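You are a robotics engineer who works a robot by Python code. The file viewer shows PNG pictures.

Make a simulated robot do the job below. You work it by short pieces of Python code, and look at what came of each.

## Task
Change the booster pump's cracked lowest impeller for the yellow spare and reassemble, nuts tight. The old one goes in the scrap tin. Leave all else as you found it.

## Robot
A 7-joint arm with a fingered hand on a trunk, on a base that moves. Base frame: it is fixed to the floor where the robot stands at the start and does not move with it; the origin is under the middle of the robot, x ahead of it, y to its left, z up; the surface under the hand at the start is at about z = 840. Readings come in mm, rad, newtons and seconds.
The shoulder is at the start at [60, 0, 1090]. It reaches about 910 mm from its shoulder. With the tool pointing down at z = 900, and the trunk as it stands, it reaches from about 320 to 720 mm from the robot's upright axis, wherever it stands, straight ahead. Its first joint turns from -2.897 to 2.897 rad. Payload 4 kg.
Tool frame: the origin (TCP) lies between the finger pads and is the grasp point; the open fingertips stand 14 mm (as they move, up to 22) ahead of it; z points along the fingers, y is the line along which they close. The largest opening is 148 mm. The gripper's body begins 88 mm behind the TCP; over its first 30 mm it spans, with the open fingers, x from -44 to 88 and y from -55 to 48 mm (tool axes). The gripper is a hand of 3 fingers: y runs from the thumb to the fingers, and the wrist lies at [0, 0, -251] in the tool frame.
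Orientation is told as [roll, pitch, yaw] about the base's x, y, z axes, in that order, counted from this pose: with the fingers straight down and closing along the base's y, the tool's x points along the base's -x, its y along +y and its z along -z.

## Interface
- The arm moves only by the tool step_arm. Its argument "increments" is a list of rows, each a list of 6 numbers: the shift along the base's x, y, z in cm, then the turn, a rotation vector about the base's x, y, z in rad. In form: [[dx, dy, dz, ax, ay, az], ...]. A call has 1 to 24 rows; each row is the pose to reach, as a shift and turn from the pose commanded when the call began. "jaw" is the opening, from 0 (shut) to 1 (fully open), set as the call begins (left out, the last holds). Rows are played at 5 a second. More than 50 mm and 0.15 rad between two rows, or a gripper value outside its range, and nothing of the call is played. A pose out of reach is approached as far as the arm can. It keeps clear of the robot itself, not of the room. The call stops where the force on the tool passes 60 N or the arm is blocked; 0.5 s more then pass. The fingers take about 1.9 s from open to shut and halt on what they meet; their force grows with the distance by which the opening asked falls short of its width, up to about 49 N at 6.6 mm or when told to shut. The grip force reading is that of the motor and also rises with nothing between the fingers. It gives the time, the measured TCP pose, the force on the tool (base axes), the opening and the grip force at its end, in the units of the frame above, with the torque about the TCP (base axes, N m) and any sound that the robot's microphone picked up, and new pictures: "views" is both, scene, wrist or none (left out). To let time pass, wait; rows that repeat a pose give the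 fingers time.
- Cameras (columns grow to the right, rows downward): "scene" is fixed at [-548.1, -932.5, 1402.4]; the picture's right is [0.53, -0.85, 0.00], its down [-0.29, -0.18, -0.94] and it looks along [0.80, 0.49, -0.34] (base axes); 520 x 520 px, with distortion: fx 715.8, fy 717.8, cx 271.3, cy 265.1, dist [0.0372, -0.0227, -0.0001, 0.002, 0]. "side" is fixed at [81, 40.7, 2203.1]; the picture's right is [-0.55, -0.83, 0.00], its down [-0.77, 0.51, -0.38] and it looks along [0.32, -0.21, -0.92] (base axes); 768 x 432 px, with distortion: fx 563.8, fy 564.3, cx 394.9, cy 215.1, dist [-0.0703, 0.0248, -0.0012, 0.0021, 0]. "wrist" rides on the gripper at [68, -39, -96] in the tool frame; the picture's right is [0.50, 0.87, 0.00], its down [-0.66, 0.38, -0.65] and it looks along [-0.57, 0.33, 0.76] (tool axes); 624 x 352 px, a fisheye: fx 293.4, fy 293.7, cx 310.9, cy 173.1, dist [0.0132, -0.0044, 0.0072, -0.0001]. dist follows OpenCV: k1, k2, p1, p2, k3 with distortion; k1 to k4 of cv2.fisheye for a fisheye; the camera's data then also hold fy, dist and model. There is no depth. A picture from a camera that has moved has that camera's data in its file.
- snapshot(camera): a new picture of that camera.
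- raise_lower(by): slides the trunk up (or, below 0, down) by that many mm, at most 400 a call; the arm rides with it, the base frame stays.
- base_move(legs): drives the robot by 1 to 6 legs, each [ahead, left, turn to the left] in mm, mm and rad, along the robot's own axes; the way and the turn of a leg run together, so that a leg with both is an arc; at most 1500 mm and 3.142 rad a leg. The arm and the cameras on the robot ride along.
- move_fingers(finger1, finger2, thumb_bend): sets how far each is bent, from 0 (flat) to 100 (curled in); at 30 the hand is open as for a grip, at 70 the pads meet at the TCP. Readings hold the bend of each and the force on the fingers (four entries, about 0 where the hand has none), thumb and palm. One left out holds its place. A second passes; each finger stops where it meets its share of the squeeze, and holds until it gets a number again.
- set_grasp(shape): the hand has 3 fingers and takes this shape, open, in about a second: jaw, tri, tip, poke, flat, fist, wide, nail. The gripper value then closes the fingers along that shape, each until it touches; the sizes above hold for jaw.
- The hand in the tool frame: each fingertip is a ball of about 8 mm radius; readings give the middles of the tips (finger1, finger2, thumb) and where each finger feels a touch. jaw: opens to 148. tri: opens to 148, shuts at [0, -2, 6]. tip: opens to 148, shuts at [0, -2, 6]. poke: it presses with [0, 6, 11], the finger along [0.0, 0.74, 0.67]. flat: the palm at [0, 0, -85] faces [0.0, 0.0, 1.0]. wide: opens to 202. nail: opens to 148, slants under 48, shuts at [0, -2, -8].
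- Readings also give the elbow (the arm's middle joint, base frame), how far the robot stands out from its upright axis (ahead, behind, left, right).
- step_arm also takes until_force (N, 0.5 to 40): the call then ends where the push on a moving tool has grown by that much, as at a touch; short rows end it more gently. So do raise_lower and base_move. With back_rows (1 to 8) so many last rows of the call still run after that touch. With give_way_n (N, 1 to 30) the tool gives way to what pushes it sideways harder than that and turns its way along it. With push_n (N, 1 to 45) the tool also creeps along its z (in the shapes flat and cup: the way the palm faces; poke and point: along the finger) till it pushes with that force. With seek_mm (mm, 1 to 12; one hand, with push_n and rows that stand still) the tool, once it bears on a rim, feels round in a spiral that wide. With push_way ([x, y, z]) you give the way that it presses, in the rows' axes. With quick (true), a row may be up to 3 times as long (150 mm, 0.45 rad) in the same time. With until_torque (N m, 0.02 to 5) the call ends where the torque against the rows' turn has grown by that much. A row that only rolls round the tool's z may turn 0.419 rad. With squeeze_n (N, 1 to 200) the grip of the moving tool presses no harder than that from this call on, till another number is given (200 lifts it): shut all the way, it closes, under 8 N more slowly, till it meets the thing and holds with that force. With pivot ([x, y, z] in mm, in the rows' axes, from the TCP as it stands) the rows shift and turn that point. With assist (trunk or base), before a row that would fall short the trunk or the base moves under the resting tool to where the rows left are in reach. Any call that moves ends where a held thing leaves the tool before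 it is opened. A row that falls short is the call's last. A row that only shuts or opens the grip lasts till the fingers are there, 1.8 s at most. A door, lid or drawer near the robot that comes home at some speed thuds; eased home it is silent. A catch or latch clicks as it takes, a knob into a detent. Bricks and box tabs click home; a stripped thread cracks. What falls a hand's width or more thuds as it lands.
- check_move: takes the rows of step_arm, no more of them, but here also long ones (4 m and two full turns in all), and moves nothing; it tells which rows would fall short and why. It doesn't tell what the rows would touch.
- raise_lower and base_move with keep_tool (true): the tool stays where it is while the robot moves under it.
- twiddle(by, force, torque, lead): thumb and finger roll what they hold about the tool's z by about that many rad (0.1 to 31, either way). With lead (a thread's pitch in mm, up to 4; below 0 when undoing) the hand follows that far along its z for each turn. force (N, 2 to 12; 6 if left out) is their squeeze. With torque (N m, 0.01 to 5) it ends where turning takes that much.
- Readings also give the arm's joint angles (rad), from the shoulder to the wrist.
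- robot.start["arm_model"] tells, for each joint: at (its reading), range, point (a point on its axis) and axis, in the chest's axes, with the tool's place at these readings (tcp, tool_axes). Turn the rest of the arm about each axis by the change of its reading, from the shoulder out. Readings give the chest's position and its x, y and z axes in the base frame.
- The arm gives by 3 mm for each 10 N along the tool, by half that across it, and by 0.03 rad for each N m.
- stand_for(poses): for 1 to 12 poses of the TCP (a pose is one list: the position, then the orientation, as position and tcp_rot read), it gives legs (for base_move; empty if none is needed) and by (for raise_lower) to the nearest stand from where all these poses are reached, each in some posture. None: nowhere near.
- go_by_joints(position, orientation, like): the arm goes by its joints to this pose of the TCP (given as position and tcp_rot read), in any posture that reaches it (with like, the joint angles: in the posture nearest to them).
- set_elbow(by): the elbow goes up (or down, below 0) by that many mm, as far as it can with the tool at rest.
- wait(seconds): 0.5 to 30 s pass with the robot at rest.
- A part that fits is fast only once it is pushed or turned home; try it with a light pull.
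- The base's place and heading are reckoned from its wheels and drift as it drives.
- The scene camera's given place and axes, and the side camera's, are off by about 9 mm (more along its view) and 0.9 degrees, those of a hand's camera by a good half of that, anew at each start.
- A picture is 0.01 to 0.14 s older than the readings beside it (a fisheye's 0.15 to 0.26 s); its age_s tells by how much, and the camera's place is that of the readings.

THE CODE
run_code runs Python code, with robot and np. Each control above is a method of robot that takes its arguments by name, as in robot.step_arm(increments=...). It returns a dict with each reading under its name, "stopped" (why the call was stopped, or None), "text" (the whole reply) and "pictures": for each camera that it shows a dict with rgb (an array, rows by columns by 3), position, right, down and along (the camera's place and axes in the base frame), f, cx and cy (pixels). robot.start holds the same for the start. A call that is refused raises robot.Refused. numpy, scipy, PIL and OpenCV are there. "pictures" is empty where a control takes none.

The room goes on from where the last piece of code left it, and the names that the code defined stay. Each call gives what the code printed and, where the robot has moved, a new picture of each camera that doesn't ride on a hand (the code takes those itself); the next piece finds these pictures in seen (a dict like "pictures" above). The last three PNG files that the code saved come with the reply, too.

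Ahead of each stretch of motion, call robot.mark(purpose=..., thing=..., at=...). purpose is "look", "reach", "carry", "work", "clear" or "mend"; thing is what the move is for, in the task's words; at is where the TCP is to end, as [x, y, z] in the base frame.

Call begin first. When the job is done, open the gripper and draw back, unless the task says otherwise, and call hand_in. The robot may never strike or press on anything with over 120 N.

Request:
begin()

```text
The code runs in /workdir/runs/start0.
t: 0.0
position: [384.7, -187.6, 1162.0]
tcp_rot: [-0.001, 0.0, -0.001]
force: [0.7, 0.2, 0.6]
moment: [-0.01, 0.0, 0.01]
grip_width: 147.7
grasp_force: 0.0
shape: jaw
bend: [30.0, 30.0, 30.0]
finger forces: [0.0, 0.0, 0.0, 0.0, 0.0, 0.1]
fingertips: [[70.6, 41.4, 6.7], [-70.8, 41.4, 6.5], [0.1, -81.4, 5.8]]
joint angles: [-0.021, 0.045, -0.567, 1.682, 0.024, 1.421, -2.121]
elbow: [106.3, -16.9, 1424.1]
trunk travel left (down, up): [-525.0, 65.0]
robot x, y, heading: [1.9, 2.6, -0.003]
stands out: [467.0, 285.0, 322.0, 278.0]
chest position: [-0.1, 0.0, 1091.2]
chest axes: [[1.0, 0.0, 0.0], [0.0, 1.0, 0.0], [0.0, 0.0, 1.0]]
at 0 s; pictures: scene, side
```

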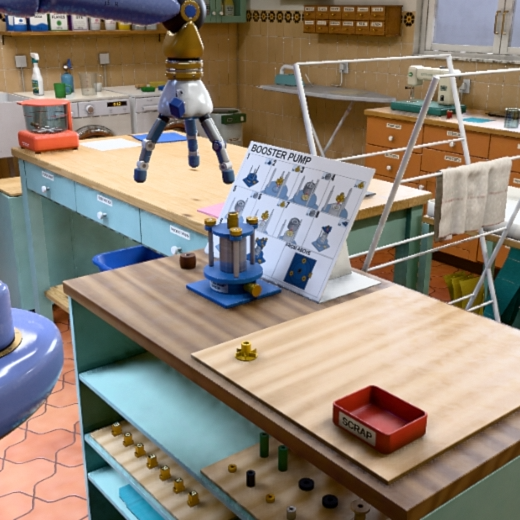

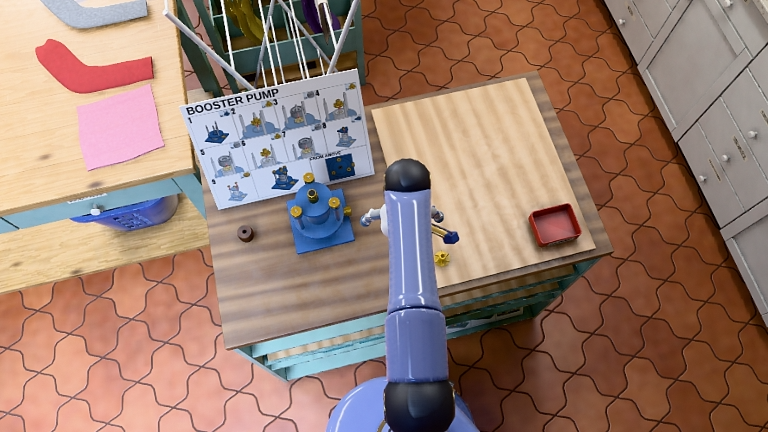

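```python
from PIL import Image
import cv2, json
print(robot.start.keys())
for k,v in robot.start['pictures'].items():
    print(k, {a:(b if a!='rgb' else b.shape) for a,b in v.items()})
print(robot.start['arm_model'])
def crop(p, box, s, name):
    im=Image.fromarray(p['rgb'] if isinstance(p,dict) else p).crop(box)
    im=im.resize((int(im.width*s),int(im.height*s)),Image.LANCZOS); im.save(name)
sc=robot.start['pictures']['scene']; sd=robot.start['pictures']['side']
crop(sc,(170,130,390,320),5,'a.png')
crop(sd,(170,60,400,270),5,'b.png')
w=robot.snapshot(camera='wrist')
print(w.keys())
pw=w['pictures']['wrist']
print({a:(b if a!='rgb' else b.shape) for a,b in pw.items()})
crop(pw,(0,0,624,352),2,'c.png')
```

```text
dict_keys(['stopped', 'text', 't', 'position', 'tcp_rot', 'force', 'moment', 'grip_width', 'grasp_force', 'shape', 'bend', 'finger forces', 'fingertips', 'joint angles', 'elbow', 'trunk travel left (down, up)', 'robot x, y, heading', 'stands out', 'chest position', 'chest axes', 'pictures', 'arm_model'])
scene {'position': array([-548.1, -932.5, 1402.4]), 'right': array([ 0.5253, -0.8509,  0.    ]), 'down': array([-0.2852, -0.1761, -0.9421]), 'along': array([ 0.8017,  0.4949, -0.3352]), 'f': 715.8, 'cx': 271.3, 'cy': 265.1, 'fy': 717.8, 'dist': array([ 0.0372, -0.0227, -0.0001,  0.002 ,  0.    ]), 'model': 'radial', 'age_s': 0.027, 'rgb': (520, 520, 3)}
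wrist {'position': array([ 316.1, -226.8, 1258.1]), 'right': array([-4.997e-01,  8.661e-01,  1.000e-04]), 'down': array([0.655 , 0.3778, 0.6544]), 'along': array([ 0.5668,  0.3271, -0.7562]), 'f': 293.4, 'cx': 310.9, 'cy': 173.1, 'fy': 293.7, 'dist': array([ 0.0132, -0.0044,  0.0072, -0.0001]), 'model': 'fisheye', 'age_s': 0.256, 'rgb': (352, 624, 3)}
side {'position': array([  81. ,   40.7, 2203.1]), 'right': array([-0.5549, -0.8319,  0.    ]), 'down': array([-0.769 ,  0.5129, -0.3816]), 'along': array([ 0.3174, -0.2117, -0.9243]), 'f': 563.8, 'cx': 394.9, 'cy': 215.1, 'fy': 564.3, 'dist': array([-0.0703,  0.0248, -0.0012,  0.0021,  0.    ]), 'model': 'radial', 'age_s': 0.048, 'rgb': (432, 768, 3)}
{'at': [-0.02182, 0.0459, -0.56723, 1.68232, 0.02461, 1.42017, -2.11988], 'range': [[-2.86234, 2.86234], [-1.46608, 2.05949], [-2.56563, 2.56563], [0.03491, 2.56563], [-2.86234, 2.86234], [-2.00713, 2.00713], [-3.00197, 3.00197]], 'point': [[60.0, 0.0, -161.7], [60.0, 0.0, 0.2], [64.6, 0.1, 101.1], [106.6, -18.7, 335.0], [199.1, -74.1, 355.6], [384.6, -187.5, 322.7], [384.6, -187.5, 252.7]], 'axis': [[0.0, 0.0, -1.0], [-0.0218, 0.9998, 0.0], [0.0459, 0.001, 0.9989], [0.5182, 0.8549, -0.0247], [0.8436, -0.5157, -0.1497], [0.5215, 0.8532, -0.0003], [0.0001, -0.0004, -1.0]], 'slides': [False, False, False, False, False, False, False], 'tcp': [384.6, -187.6, 72.0], 'tool_axes': [[-1.0, -0.0004, -0.0001], [-0.0004, 1.0, -0.0004], [0.0001, -0.0004, -1.0]]}
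dict_keys(['stopped', 'text', 'taken', 'pictures'])
{'position': array([ 316.1, -226.8, 1258.1]), 'right': array([-4.997e-01,  8.661e-01,  1.000e-04]), 'down': array([0.655 , 0.3778, 0.6544]), 'along': array([ 0.5668,  0.3271, -0.7562]), 'f': 293.4, 'cx': 310.9, 'cy': 173.1, 'fy': 293.7, 'dist': array([ 0.0132, -0.0044,  0.0072, -0.0001]), 'model': 'fisheye', 'age_s': 0.256, 'rgb': (352, 624, 3)}
at 0 s; pictures: a.png, b.png, c.png
```

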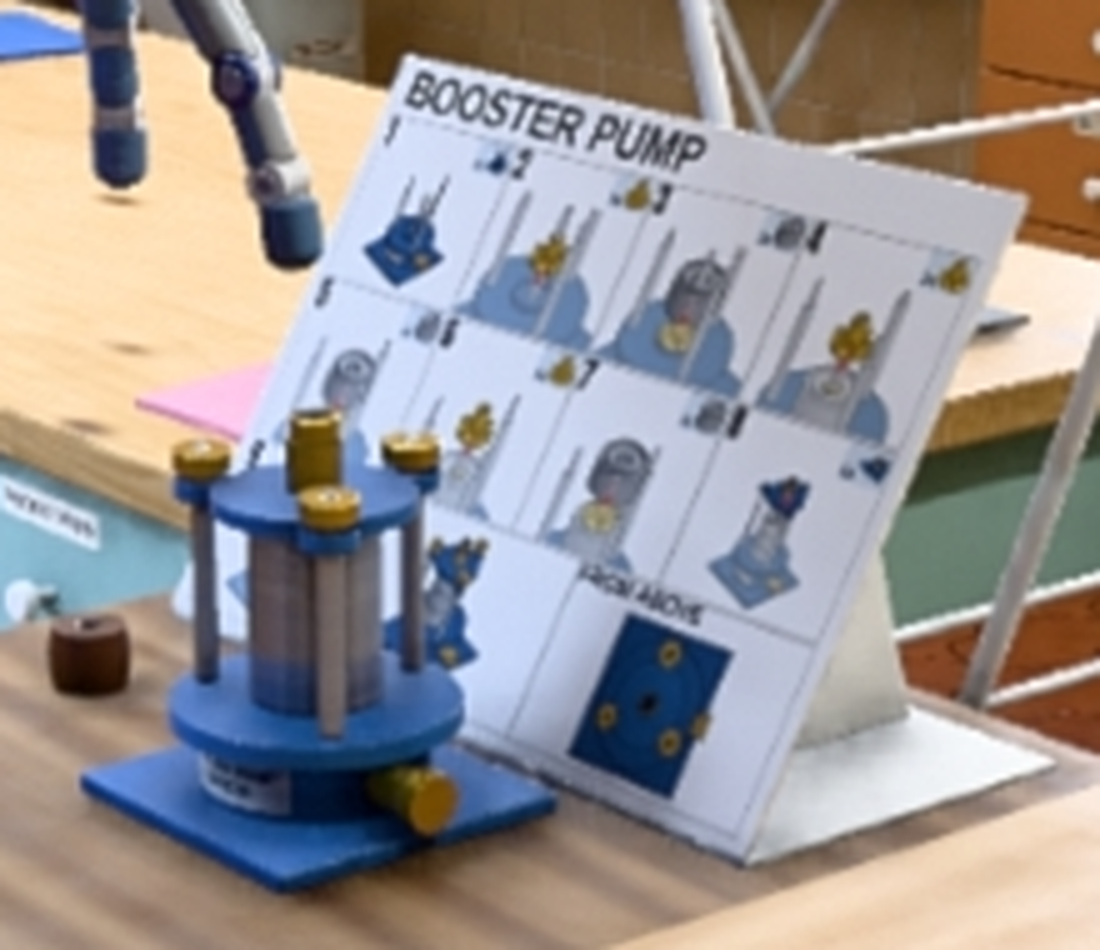

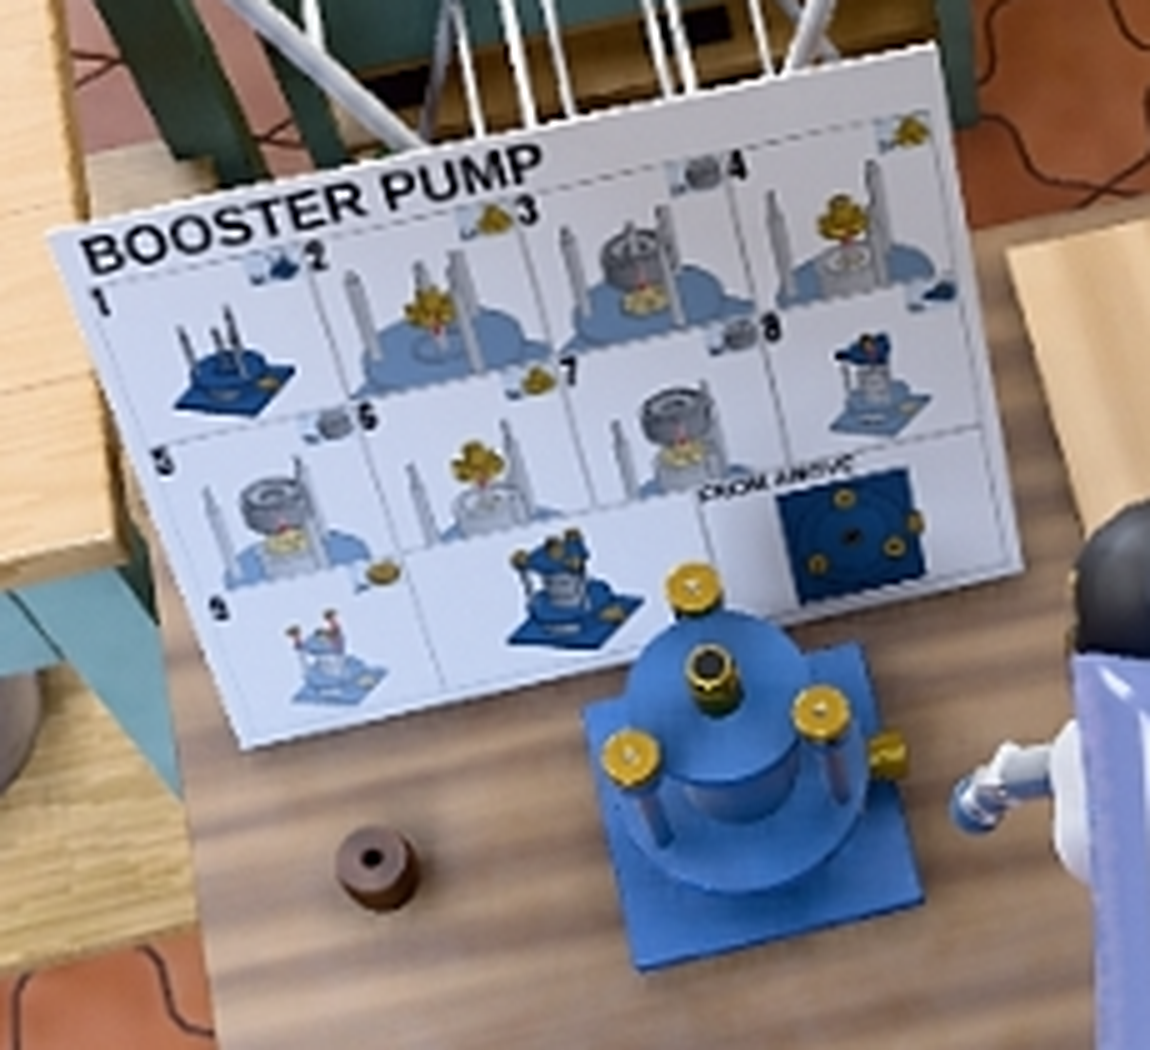

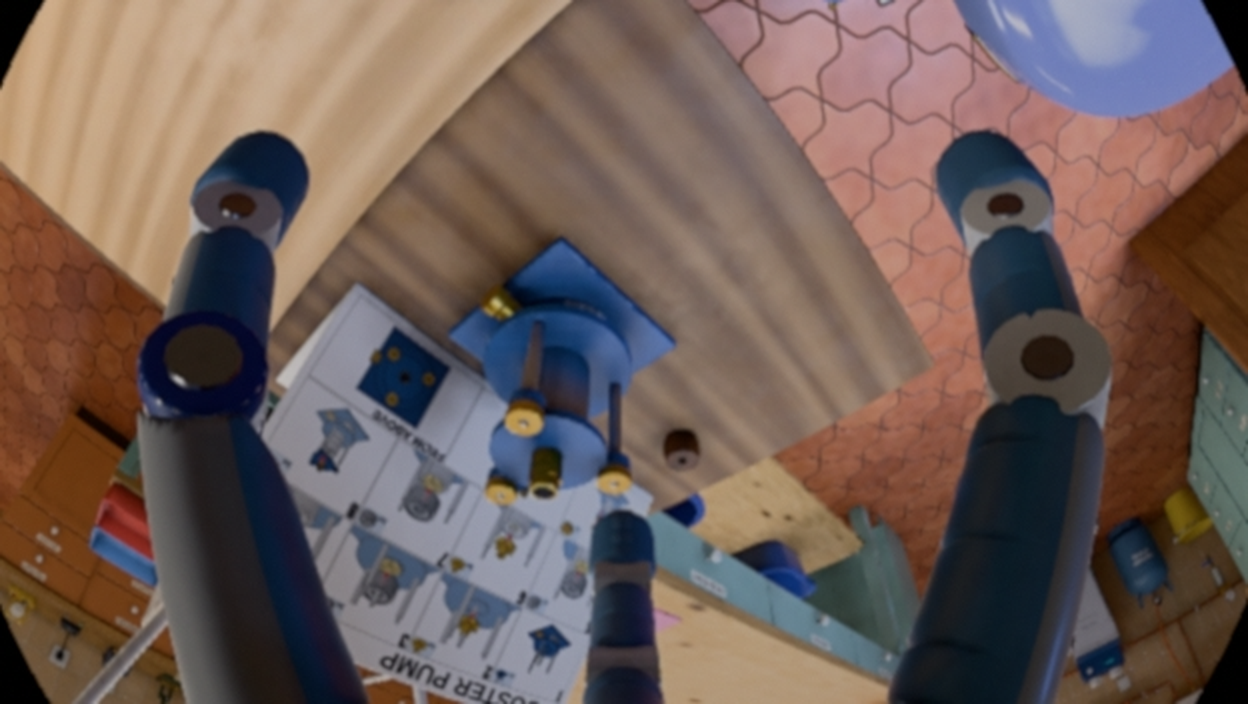

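```python
def camR(p): 
    R=np.array([p['right'],p['down'],p['along']],float)
    u,s,vt=np.linalg.svd(R); return u@vt
def K(p): return np.array([[p['f'],0,p['cx']],[0,p.get('fy',p['f']),p['cy']],[0,0,1.]])
def ray(p,uv):
    pts=np.array(uv,float).reshape(-1,1,2)
    if p.get('model')=='fisheye': n=cv2.fisheye.undistortPoints(pts,K(p),np.array(p['dist'],float))
    else: n=cv2.undistortPoints(pts,K(p),np.array(p['dist'],float))
    n=n.reshape(-1,2); d=np.c_[n,np.ones(len(n))]@camR(p)
    d/=np.linalg.norm(d,axis=1)[:,None]
    return d[0] if np.ndim(uv)==1 else d
def proj(p,X):
    Xc=(np.array(X,float).reshape(-1,3)-p['position'])@camR(p).T
    if p.get('model')=='fisheye':
        r=np.hypot(Xc[:,0],Xc[:,1]); th=np.arctan2(r,Xc[:,2]); k=p['dist']
        thd=th*(1+k[0]*th**2+k[1]*th**4+k[2]*th**6+k[3]*th**8)
        s=thd/np.maximum(r,1e-9)
        uv=np.c_[p['cx']+p['f']*Xc[:,0]*s,p['cy']+p['fy']*Xc[:,1]*s]
    else:
        uv=cv2.projectPoints(Xc,np.zeros(3),np.zeros(3),K(p),np.array(p['dist'],float))[0].reshape(-1,2)
    return uv[0] if np.ndim(X)==1 else uv
def onz(p,uv,z):
    d=ray(p,uv); o=np.array(p['position'],float)
    return o+d*((z-o[2])/d[...,2])[...,None] if d.ndim==2 else o+d*(z-o[2])/d[2]
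def tri(obs):
    A=np.zeros((3,3));b=np.zeros(3)
    for p,uv in obs:
        d=ray(p,uv);M=np.eye(3)-np.outer(d,d);A+=M;b+=M@p['position']
    X=np.linalg.solve(A,b)
    return X,[np.round(proj(p,X)-uv,1) for p,uv in obs]
def avg(cam,n=8):
    ps=[robot.snapshot(camera=cam)['pictures'][cam] for i in range(n)]
    p=dict(ps[-1]); p['rgb']=np.mean([q['rgb'].astype(float) for q in ps],0).round().astype(np.uint8); return p
sc=avg('scene');sd=avg('side');pw=avg('wrist')
def grid(p,box,s,name,step=10,marks=None):
    from PIL import ImageDraw
    im=Image.fromarray(p['rgb']).crop(box); im=im.resize((int(im.width*s),int(im.height*s)),Image.BICUBIC)
    d=ImageDraw.Draw(im)
    for x in range((box[0]//step+1)*step,box[2],step):
        X=(x-box[0]+.5)*s; d.line([(X,0),(X,8)],fill=(255,0,0)); d.text((X+2,8),str(x),fill=(255,0,0))
    for y in range((box[1]//step+1)*step,box[3],step):
        Y=(y-box[1]+.5)*s; d.line([(0,Y),(8,Y)],fill=(255,0,0)); d.text((10,Y-5),str(y),fill=(255,0,0))
    if marks is not None:
        for u,v in np.array(marks).reshape(-1,2):
            X=(u-box[0]+.5)*s;Y=(v-box[1]+.5)*s
            d.ellipse([X-1.5,Y-1.5,X+1.5,Y+1.5],fill=(255,0,255))
    im.save(name)
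grid(sc,(175,200,295,320),9,'a.png')
grid(sd,(270,160,370,260),10,'b.png')
grid(pw,(210,110,360,260),7,'c.png')
```

```text
at 0 s; pictures: a.png, b.png, c.png
```

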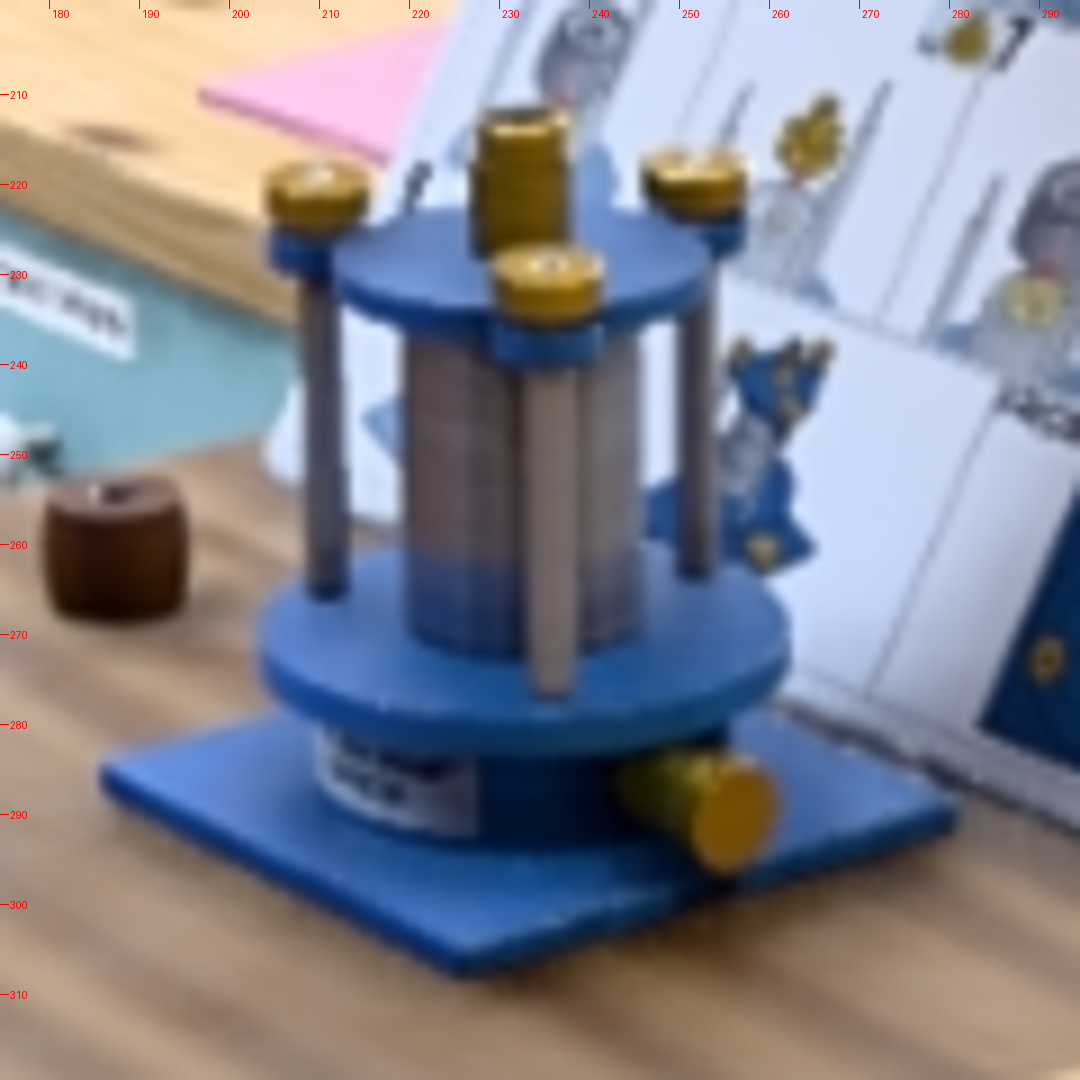

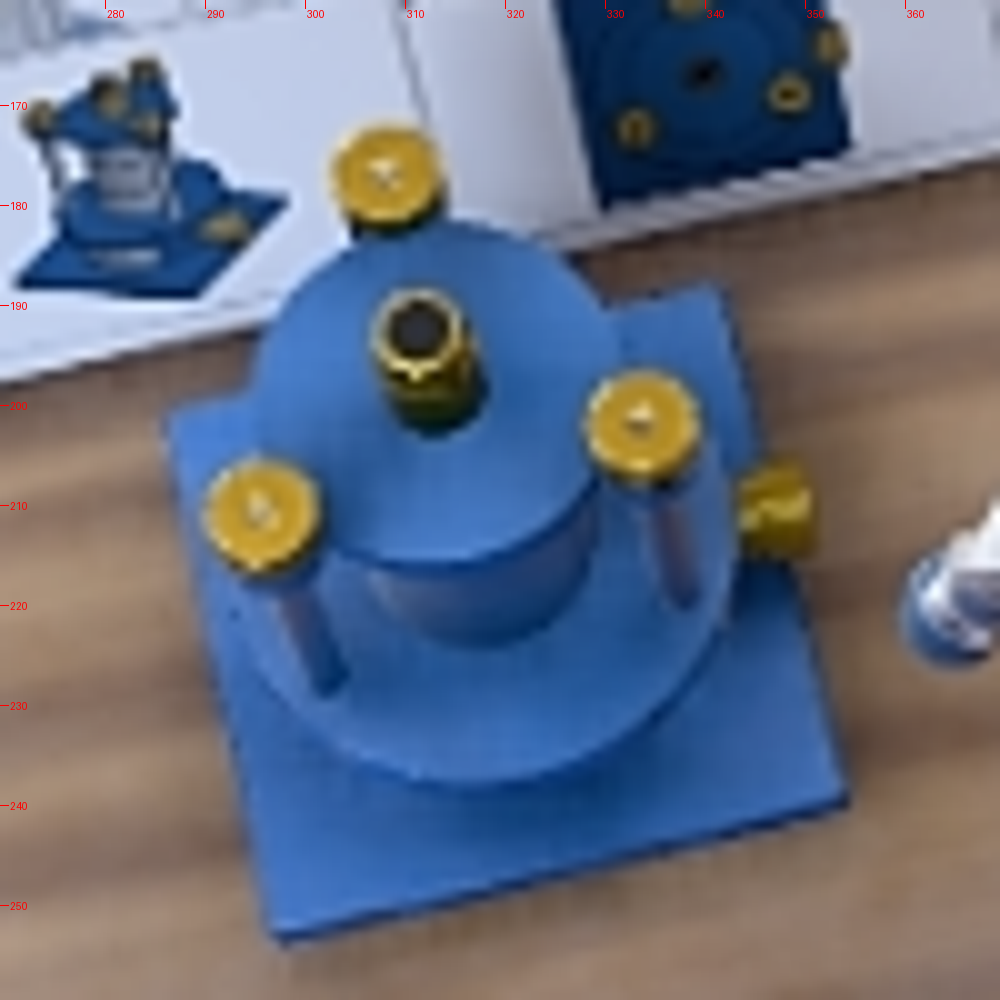

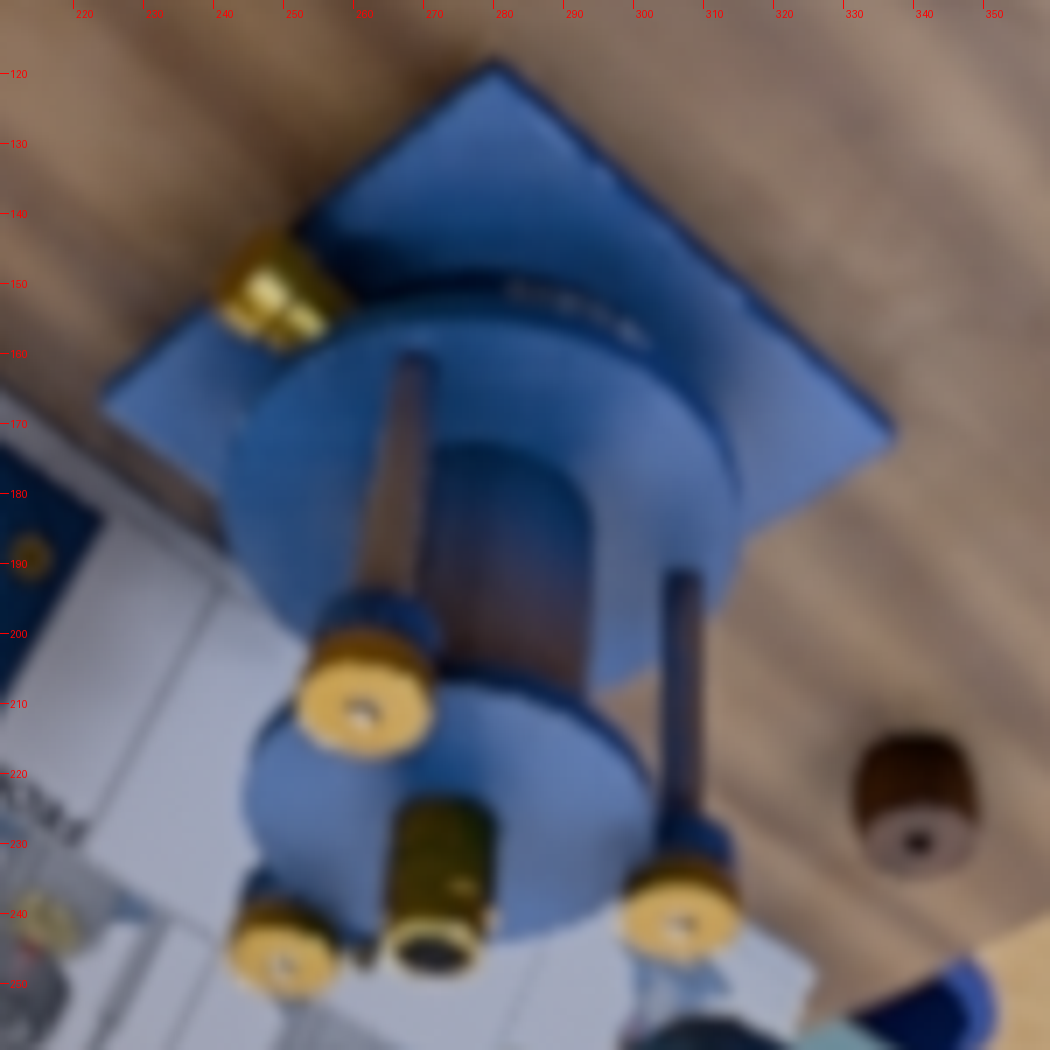

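```python
def g(box,s,X,Y): return (box[0]+X/s-.5, box[1]+Y/s-.5)
A=lambda X,Y:g((175,200),9,X,Y);B=lambda X,Y:g((270,160),10,X,Y);C=lambda X,Y:g((210,110),7,X,Y)
pts={'nutL':(A(318,178),B(262,512),C(681,922)),
'nutF':(A(548,264),B(641,420),C(364,711)),
'nutB':(A(694,164),B(386,173),C(284,966)),
'port':(A(522,118),B(417,328),C(434,952)),
'c1':(A(103,770),B(275,935),C(895,437)),
'c2':(A(463,957),B(848,793),C(497,68)),
'c3':(A(955,808),B(718,286),C(100,407)),
'rodF':(A(552,690),B(686,603),C(414,360)),
'rodL':(A(328,592),B(329,688),C(683,577)),
'brown':(A(117,492),(170+372/5-.5,60+858/5-.5),C(918,842))}
for k,(a,b,c) in pts.items():
    print(k,*[np.round(x,1) if i==0 else x for i,x in enumerate(tri([(sc,a),(sd,b),(pw,c)]))], np.round(tri([(sc,a),(sd,b)])[0],1), np.round(tri([(sc,a),(pw,c)])[0],1))
grid(sc,(220,325,280,375),16,'a.png',5)
grid(sd,(420,235,470,280),16,'b.png',5)
grid(sd,(340,50,630,300),4,'c.png',20)
```

```text
nutL [638.2 -48.1 985.9] [array([ 0.9, -1.9]), array([-0.9,  0.3]), array([ 0.1, -3.2])] [637.3 -48.9 982.8] [654.  -36.8 976.9]
nutF [ 609.2 -135.1  985.4] [array([ 1.4, -1.8]), array([-0.8,  0.2]), array([ 1.1, -3.3])] [ 607.6 -135.5  983. ] [ 617.3 -130.2  980.6]
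nutB [ 698.1 -117.3  986.5] [array([ 1.6, -2.5]), array([-0.8,  0.3]), array([ 1.2, -3.7])] [ 697.1 -117.4  982.6] [ 709.2 -111.1  980.9]
port [ 649.3 -100.3 1006. ] [array([ 1.2, -2.2]), array([-0.9,  0.3]), array([ 0.6, -3.5])] [ 648.3 -100.9 1002.7] [662.1 -92.4 999.3]
c1 [602.3  -3.8 836. ] [array([ 0.7, -0.8]), array([-0.6,  0.4]), array([-0. , -1.2])] [601.4  -4.5 835.2] [607.1   0.9 831.7]
c2 [ 553.3 -146.9  835.6] [array([ 1.3, -0.7]), array([-0.5,  0.5]), array([ 0.7, -1. ])] [ 552.1 -147.   835.4] [ 554.7 -145.2  833.8]
c3 [ 695.2 -194.7  837.2] [array([ 2.4, -2. ]), array([-0.5,  0.1]), array([ 2.2, -2.5])] [ 693.  -193.8  834.7] [ 698.8 -192.8  834.7]
rodF [ 605.7 -135.9  881.3] [array([ 1.1, -0.7]), array([-0.2, -0.6]), array([ 2.1, -1.6])] [ 603.9 -135.   880.4] [ 608.3 -135.1  880.1]
rodL [636.7 -47.8 880.1] [array([ 0.6, -0.9]), array([-0.5, -0.5]), array([ 0.9, -2. ])] [634.9 -48.  878.7] [644.1 -43.2 875.4]
brown [720.3  81.9 859.3] [array([ 1. , -1.2]), array([-0.6,  0.5]), array([ 0.2, -1.5])] [719.5  81.5 857.5] [731.9  92.1 851.4]
at 0 s; pictures: a.png, b.png, c.png
```

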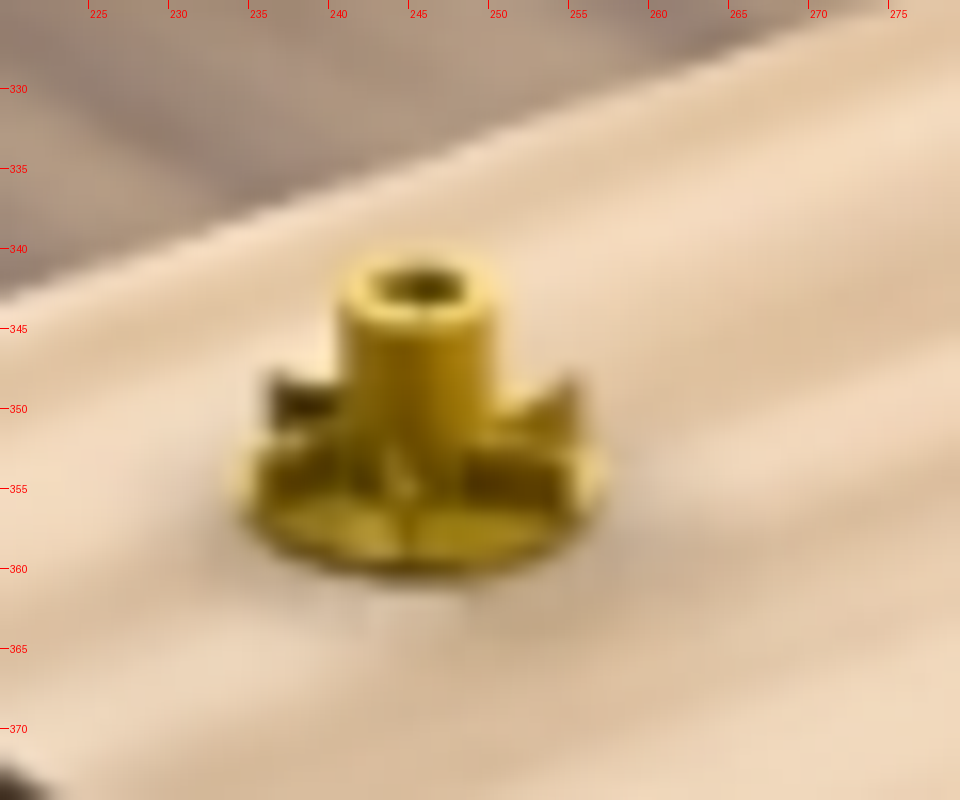

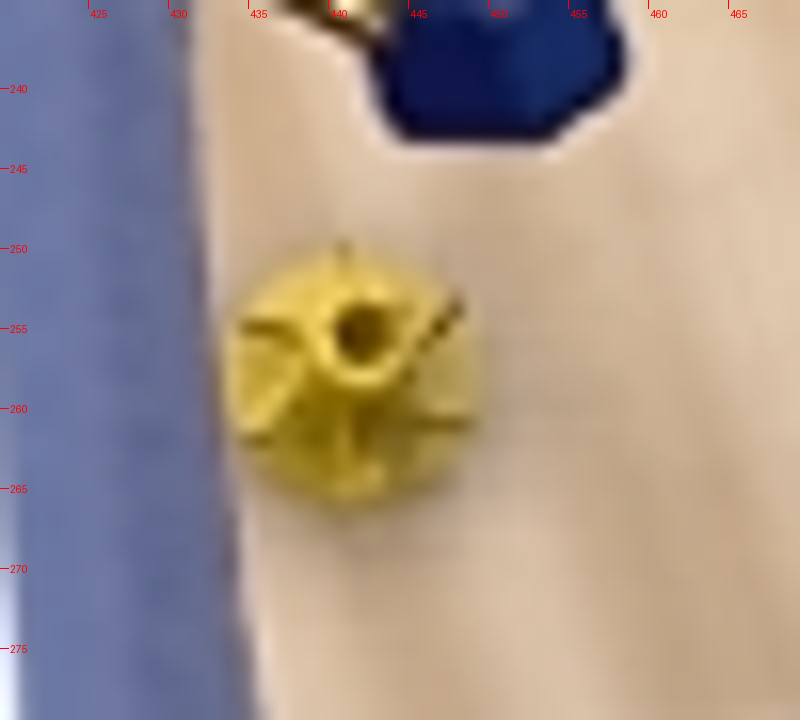

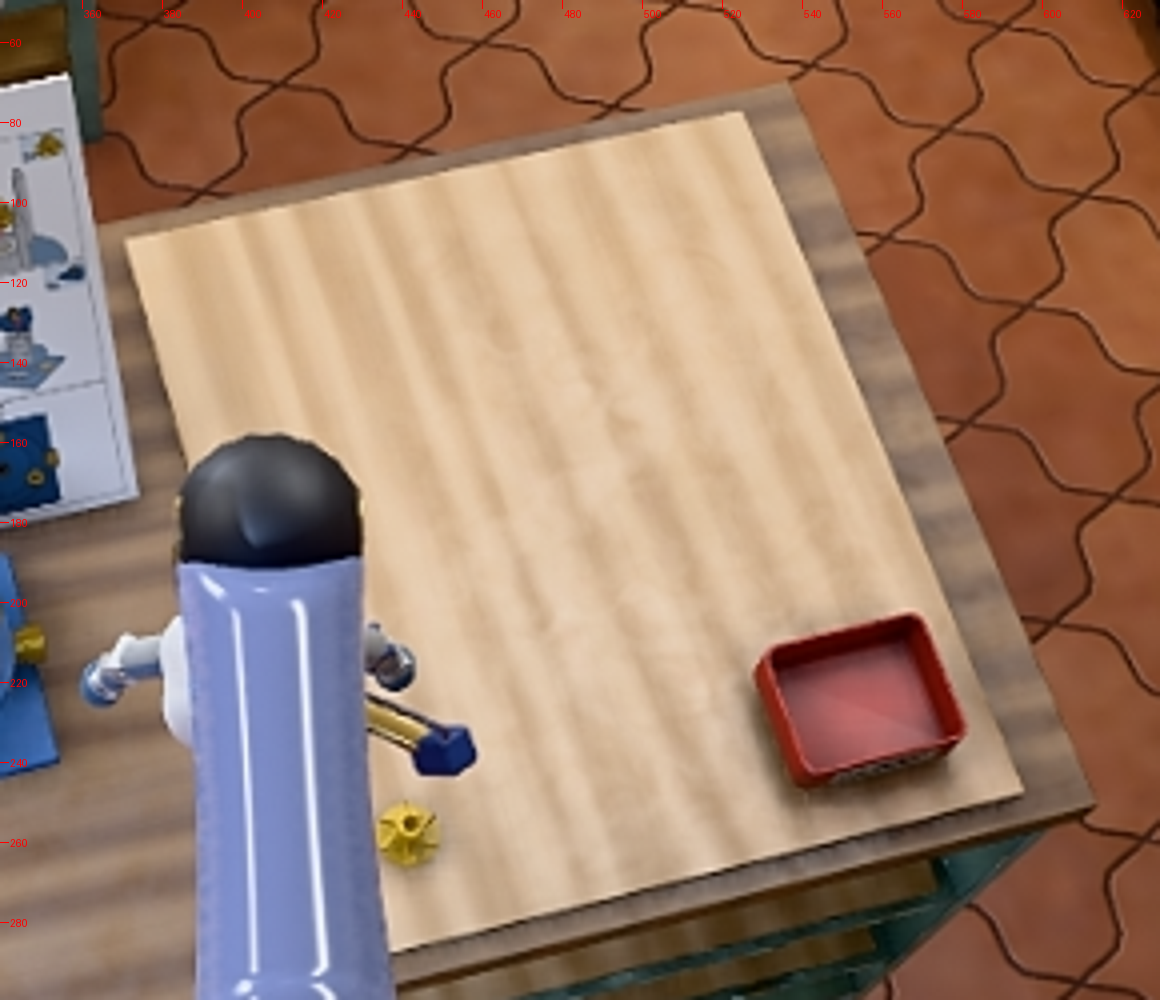

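```python
D=lambda X,Y:g((340,50),4,X,Y)
sp=tri([(sc,g((220,325),16,419,287)),(sd,g((420,235),16,362,333))]);print('spare top',sp)
print('spare bottom',tri([(sc,(245.7,355.5)),(sd,g((420,235),16,352,385))]))
for n,uv in {'b1':D(125,240),'b2':D(742,112),'b3':D(1023,792),'b4':D(395,950)}.items(): print(n,onz(sd,uv,838).round())
print('board corner',tri([(sc,(387,478)),(sd,D(1023,792))]))
print('board corner',tri([(sc,(394,283)),(sd,D(125,240))]))
print(onz(sc,(192,354),838))
print('tin', [onz(sd,D(*q),875).round() for q in [(760,652),(918,612),(968,735),(808,780)]])
print('tin sc', [onz(sc,q,875).round() for q in [(332,403),(372,384),(429,414),(389,437)]])
E=lambda X,Y:g((170,130),5,X,Y);F=lambda X,Y:g((170,60),5,X,Y)
cTL=tri([(sc,E(406,55)),(sd,F(47,232))]);cTR=tri([(sc,E(1027,198)),(sd,F(935,44))]);cBR=tri([(sc,E(748,862)),(sd,F(1024,570))])
print(cTL,cTR,cBR)
cBL=cTL[0]+cBR[0]-cTR[0]
def rect(p,W=1400,H=1100):
    u,v=np.meshgrid(np.linspace(0,1,W),np.linspace(0,1,H))
    X=cTL[0]+u[...,None]*(cTR[0]-cTL[0])+v[...,None]*(cBR[0]-cTR[0])
    uv=proj(p,X.reshape(-1,3)).reshape(H,W,2).astype(np.float32)
    return cv2.remap(p['rgb'],uv[...,0],uv[...,1],cv2.INTER_LANCZOS4)
Image.fromarray(rect(sd)).save('a.png');Image.fromarray(rect(sc)).save('b.png')
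grid(sc,(60,360,520,520),3,'c.png',20)
```

```text
spare top (array([ 385.54509491, -304.40534583,  860.66310256]), [array([ 0.2, -0.1]), array([-0. ,  0.2])])
spare bottom (array([ 384.99045096, -304.42906306,  835.8432194 ]), [array([ 0.2, -0.1]), array([-0. ,  0.2])])
b1 [ 858. -395.  838.]
b2 [ 701. -831.  838.]
b3 [ 188. -651.  838.]
b4 [ 329. -254.  838.]
board corner (array([ 188.35364479, -650.96962194,  838.74332348]), [array([-0.3,  0.1]), array([ 0. , -0.1])])
board corner (array([ 854.32302456, -390.36342444,  837.46472534]), [array([ 2.2, -1.2]), array([-0.6,  1.8])])
[ 336.53543925 -223.76592169  838.        ]
tin [array([ 352., -554.,  875.]), array([ 317., -657.,  875.]), array([ 234., -628.,  875.]), array([ 267., -525.,  875.])]
tin sc [array([ 261., -535.,  875.]), array([ 342., -560.,  875.]), array([ 306., -662.,  875.]), array([ 224., -637.,  875.])]
(array([ 968.83572561,   59.31828646, 1093.73706693]), [array([ 2., -1.]), array([-0.6,  2.3])]) (array([ 826.68147277, -343.49858987, 1091.42731766]), [array([ 2.3, -1.4]), array([-0.8,  2.2])]) (array([ 683.16030566, -292.71589644,  830.04311358]), [array([ 1.2, -0.6]), array([-0.3,  1. ])])
at 0 s; pictures: a.png, b.png, c.png
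```

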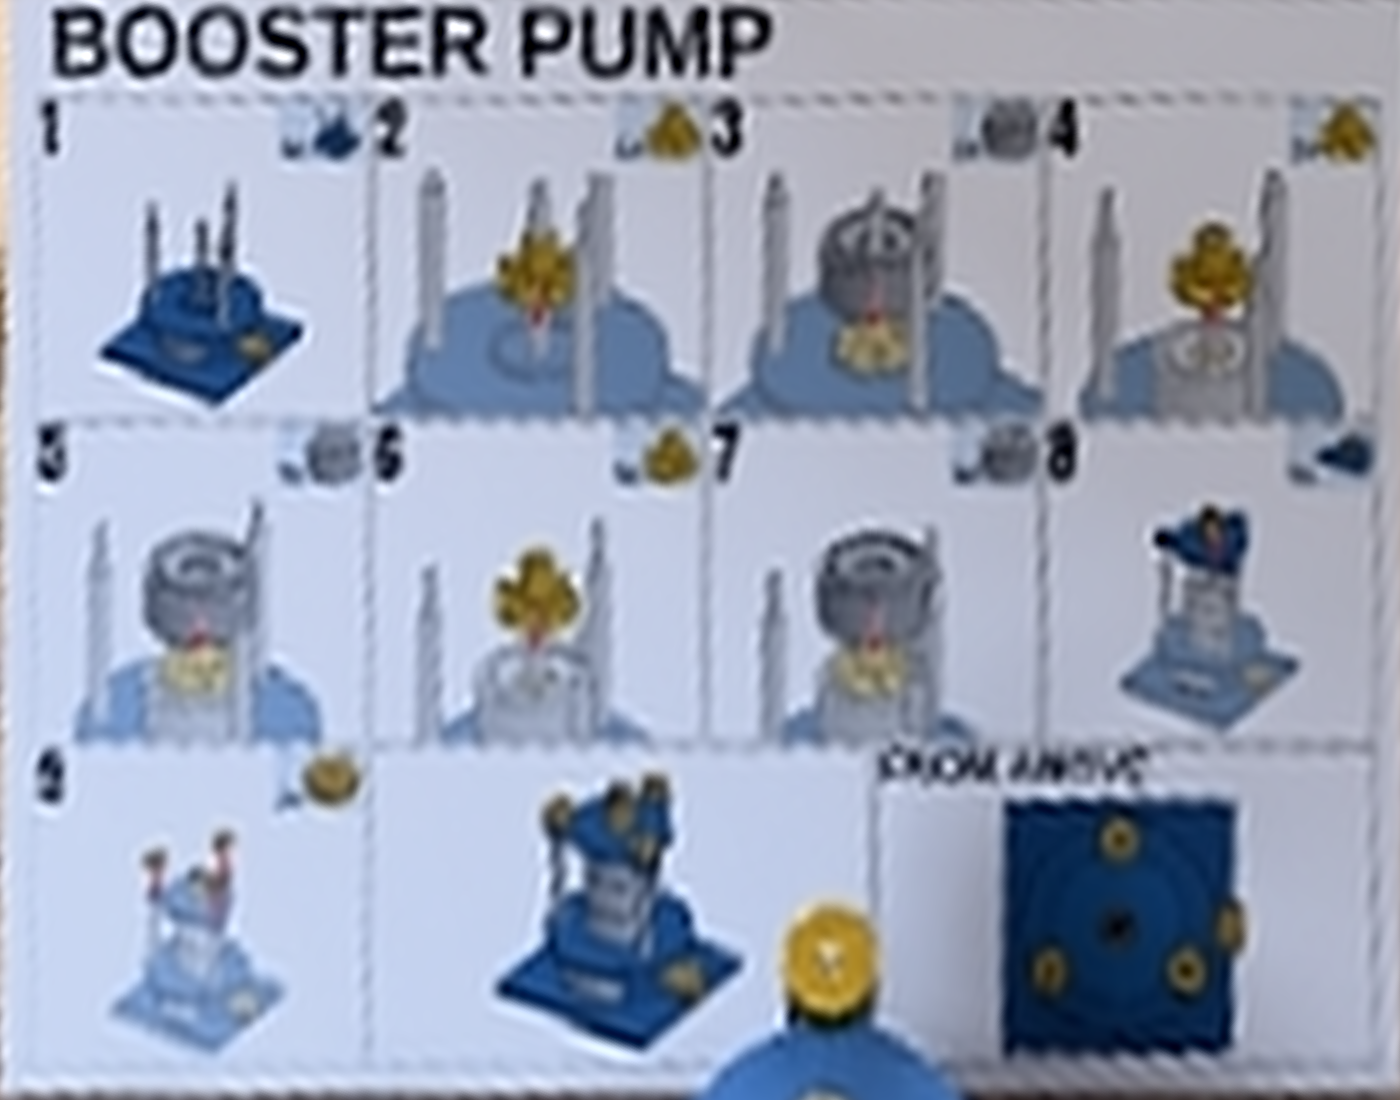

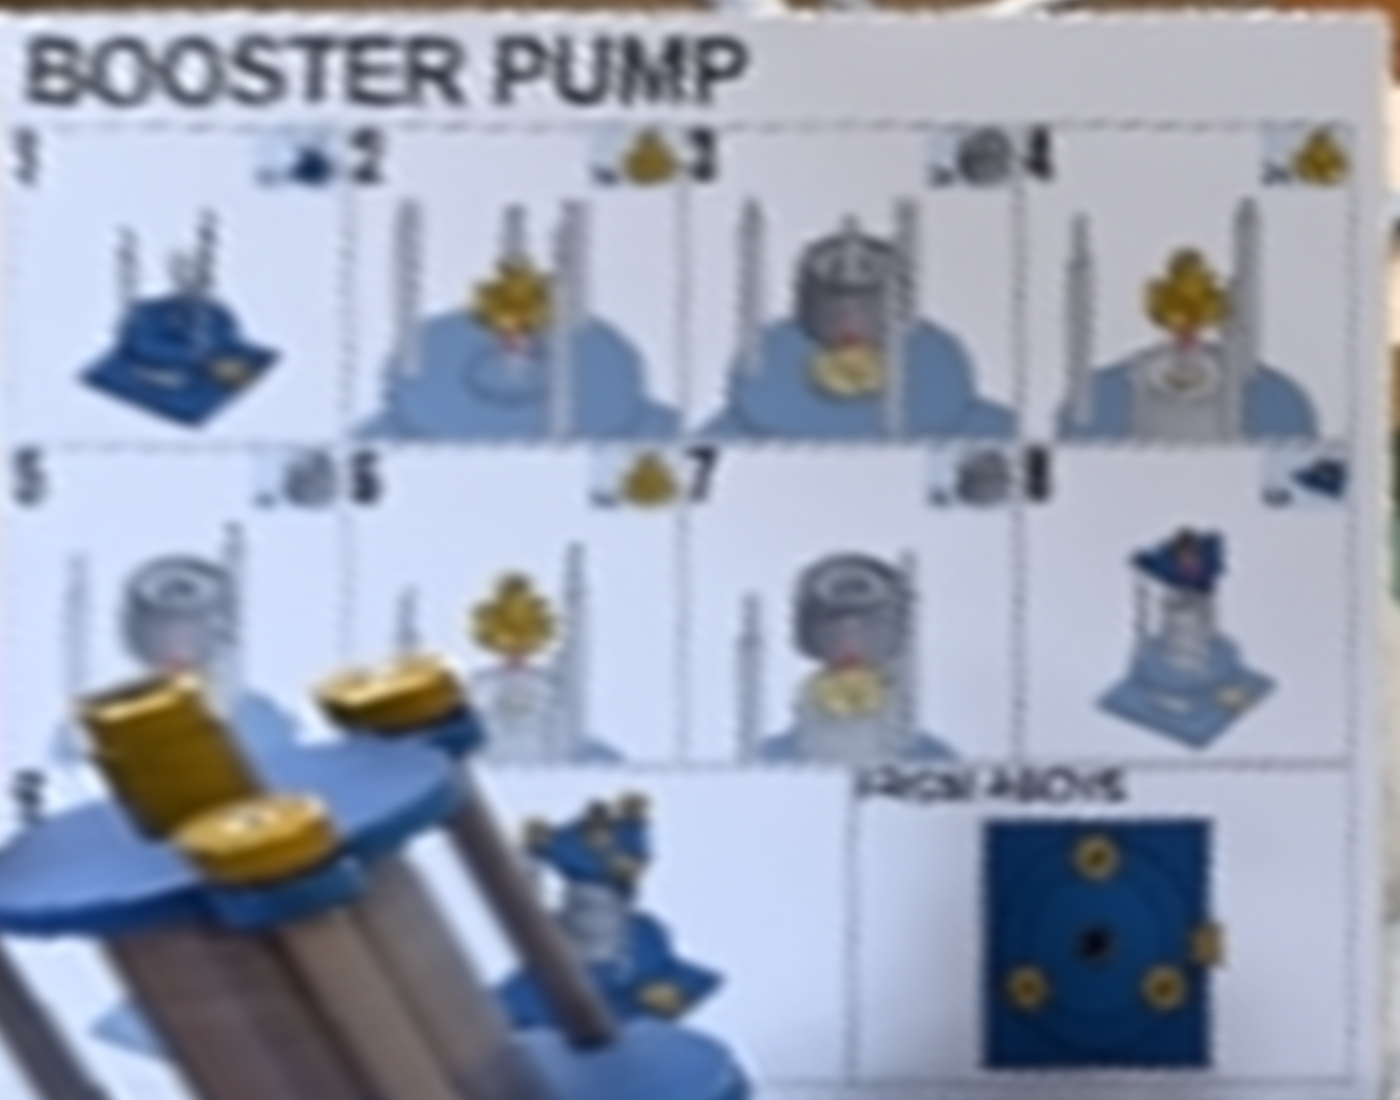

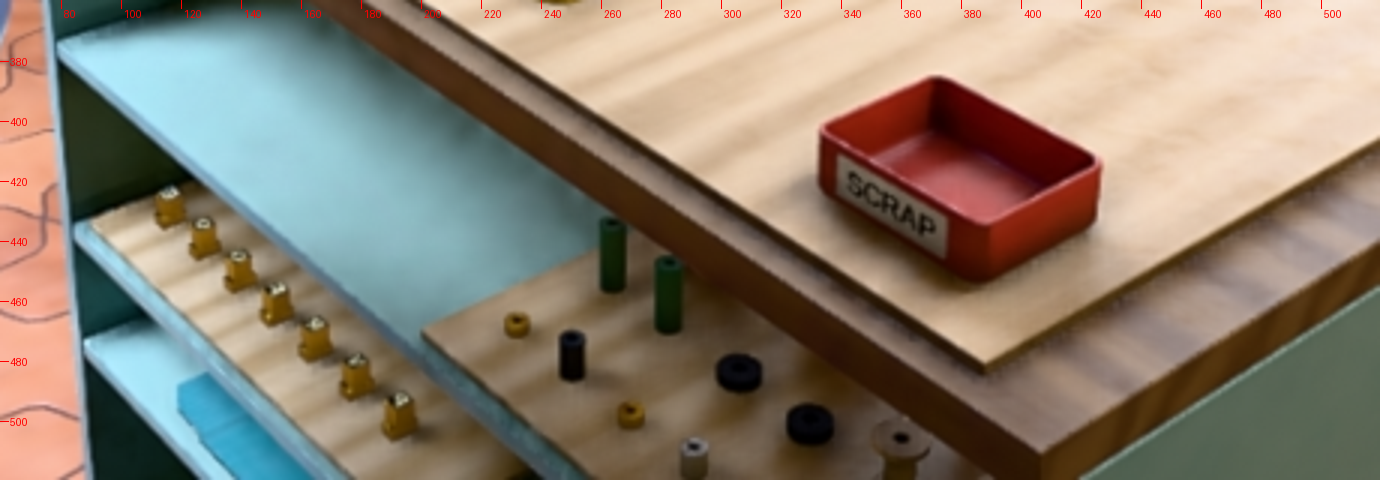

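```python
yaw=np.radians(11)
poses=[[698,-117,985,0,0,yaw],[698,-117,1035,0,0,yaw],[648,-100,1070,0,0,yaw],[648,-100,900,0,0,yaw],[290,-595,890,0,0,yaw],[385,-304,850,0,0,yaw],[560,-400,850,0,0,yaw],[450,-520,850,0,0,yaw]]
r=robot.stand_for(poses=poses);print(r)
p0=np.array(robot.start['position'])
for q in poses:
    d=(np.array(q[:3])-p0)/10
    r=robot.check_move(increments=[[*d,0,0,yaw]]);print(q[:3],r['text'])
print([m for m in dir(robot) if not m.startswith('_')])
```

```text
{'stopped': None, 'text': 'legs: [[150.0, 0.0, 0.0]]\nby: 0.0', 'legs': [[150.0, 0.0, 0.0]], 'by': 0.0, 'pictures': {}}
[698, -117, 985] every row is in reach
fingertips at the last pose, as now bent (base frame): [[620.0, -90.0, 979.0], [760.0, -63.0, 979.0], [714.0, -197.0, 979.0]]
[698, -117, 1035] would fall short: row 1 (row 1: the arm is stretched; short by 17.0 mm and 0.017 rad; the last pose is in reach with the trunk moved by 50.0 mm; with assist the robot looks for a place from which the rows are in reach)
fingertips at the last pose, as now bent (base frame): [[620.0, -90.0, 1029.0], [760.0, -63.0, 1029.0], [714.0, -197.0, 1029.0]]
[648, -100, 1070] every row is in reach
fingertips at the last pose, as now bent (base frame): [[570.0, -73.0, 1064.0], [710.0, -46.0, 1064.0], [664.0, -180.0, 1064.0]]
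[648, -100, 900] every row is in reach
fingertips at the last pose, as now bent (base frame): [[570.0, -73.0, 894.0], [710.0, -46.0, 894.0], [664.0, -180.0, 894.0]]
[290, -595, 890] every row is in reach
fingertips at the last pose, as now bent (base frame): [[212.0, -568.0, 884.0], [352.0, -541.0, 884.0], [306.0, -675.0, 884.0]]
[385, -304, 850] every row is in reach
fingertips at the last pose, as now bent (base frame): [[307.0, -277.0, 844.0], [447.0, -250.0, 844.0], [401.0, -384.0, 844.0]]
[560, -400, 850] every row is in reach
fingertips at the last pose, as now bent (base frame): [[482.0, -373.0, 844.0], [622.0, -346.0, 844.0], [576.0, -480.0, 844.0]]
[450, -520, 850] every row is in reach
fingertips at the last pose, as now bent (base frame): [[372.0, -493.0, 844.0], [512.0, -466.0, 844.0], [466.0, -600.0, 844.0]]
['Refused', 'start']
at 0 s; pictures: scene, side
```

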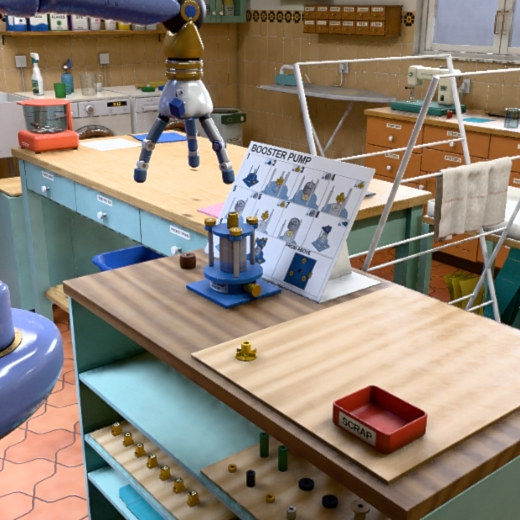

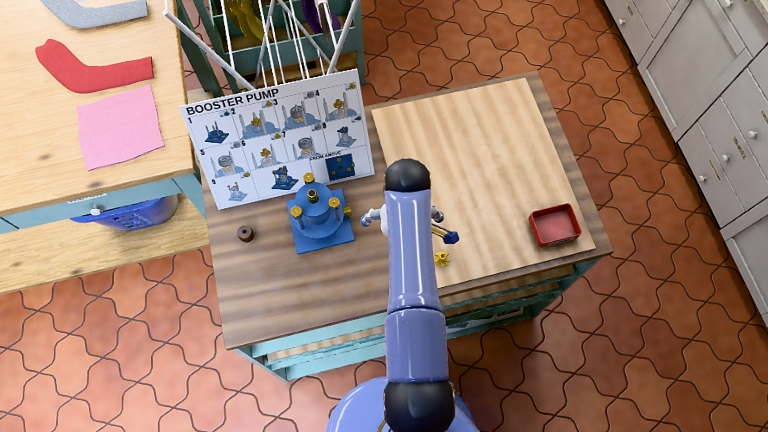

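```python
e1=onz(sd,(226,348),830);e2=onz(sd,(612,253),830);print(e1,e2)
t=(e2-e1)[:2];t/=np.linalg.norm(t);n=np.array([-t[1],t[0]]);print(n,e1[:2]@n)
for z in (300,450,600,700):
    print(z,[np.round(onz(sd,q,z)[:2]) for q in [(328,430),(345,395),(385,377),(460,400),(480,430)]], [np.round(onz(sc,q,z)[:2]) for q in [(62,370),(40,318)]])
grid(sd,(200,300,620,432),3,'a.png',20)
print(robot.start['text'])
```

```text
[489.97689834 261.20353687 830.        ] [ 152.93815689 -681.50471542  830.        ]
[ 0.94162884 -0.33665283] 373.4414692266777
300 [array([237., 194.]), array([299.,  91.]), array([275., -49.]), array([  79., -211.]), array([ -32., -209.])] [array([867., 742.]), array([1118., 1129.])]
450 [array([224., 182.]), array([281.,  87.]), array([259., -42.]), array([  79., -191.]), array([ -23., -190.])] [array([675., 514.]), array([891., 849.])]
600 [array([212., 170.]), array([264.,  83.]), array([244., -35.]), array([  79., -171.]), array([ -14., -170.])] [array([482., 286.]), array([665., 568.])]
700 [array([204., 162.]), array([253.,  81.]), array([234., -30.]), array([  79., -158.]), array([  -8., -157.])] [array([354., 134.]), array([513., 381.])]
t: 0.0
position: [384.7, -187.6, 1162.0]
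tcp_rot: [-0.001, 0.0, -0.001]
force: [0.7, 0.2, 0.6]
moment: [-0.01, 0.0, 0.01]
grip_width: 147.7
grasp_force: 0.0
shape: jaw
bend: [30.0, 30.0, 30.0]
finger forces: [0.0, 0.0, 0.0, 0.0, 0.0, 0.1]
fingertips: [[70.6, 41.4, 6.7], [-70.8, 41.4, 6.5], [0.1, -81.4, 5.8]]
joint angles: [-0.021, 0.045, -0.567, 1.682, 0.024, 1.421, -2.121]
elbow: [106.3, -16.9, 1424.1]
trunk travel left (down, up): [-525.0, 65.0]
robot x, y, heading: [1.9, 2.6, -0.003]
stands out: [467.0, 285.0, 322.0, 278.0]
chest position: [-0.1, 0.0, 1091.2]
chest axes: [[1.0, 0.0, 0.0], [0.0, 1.0, 0.0], [0.0, 0.0, 1.0]]
at 0 s; pictures: a.png
```

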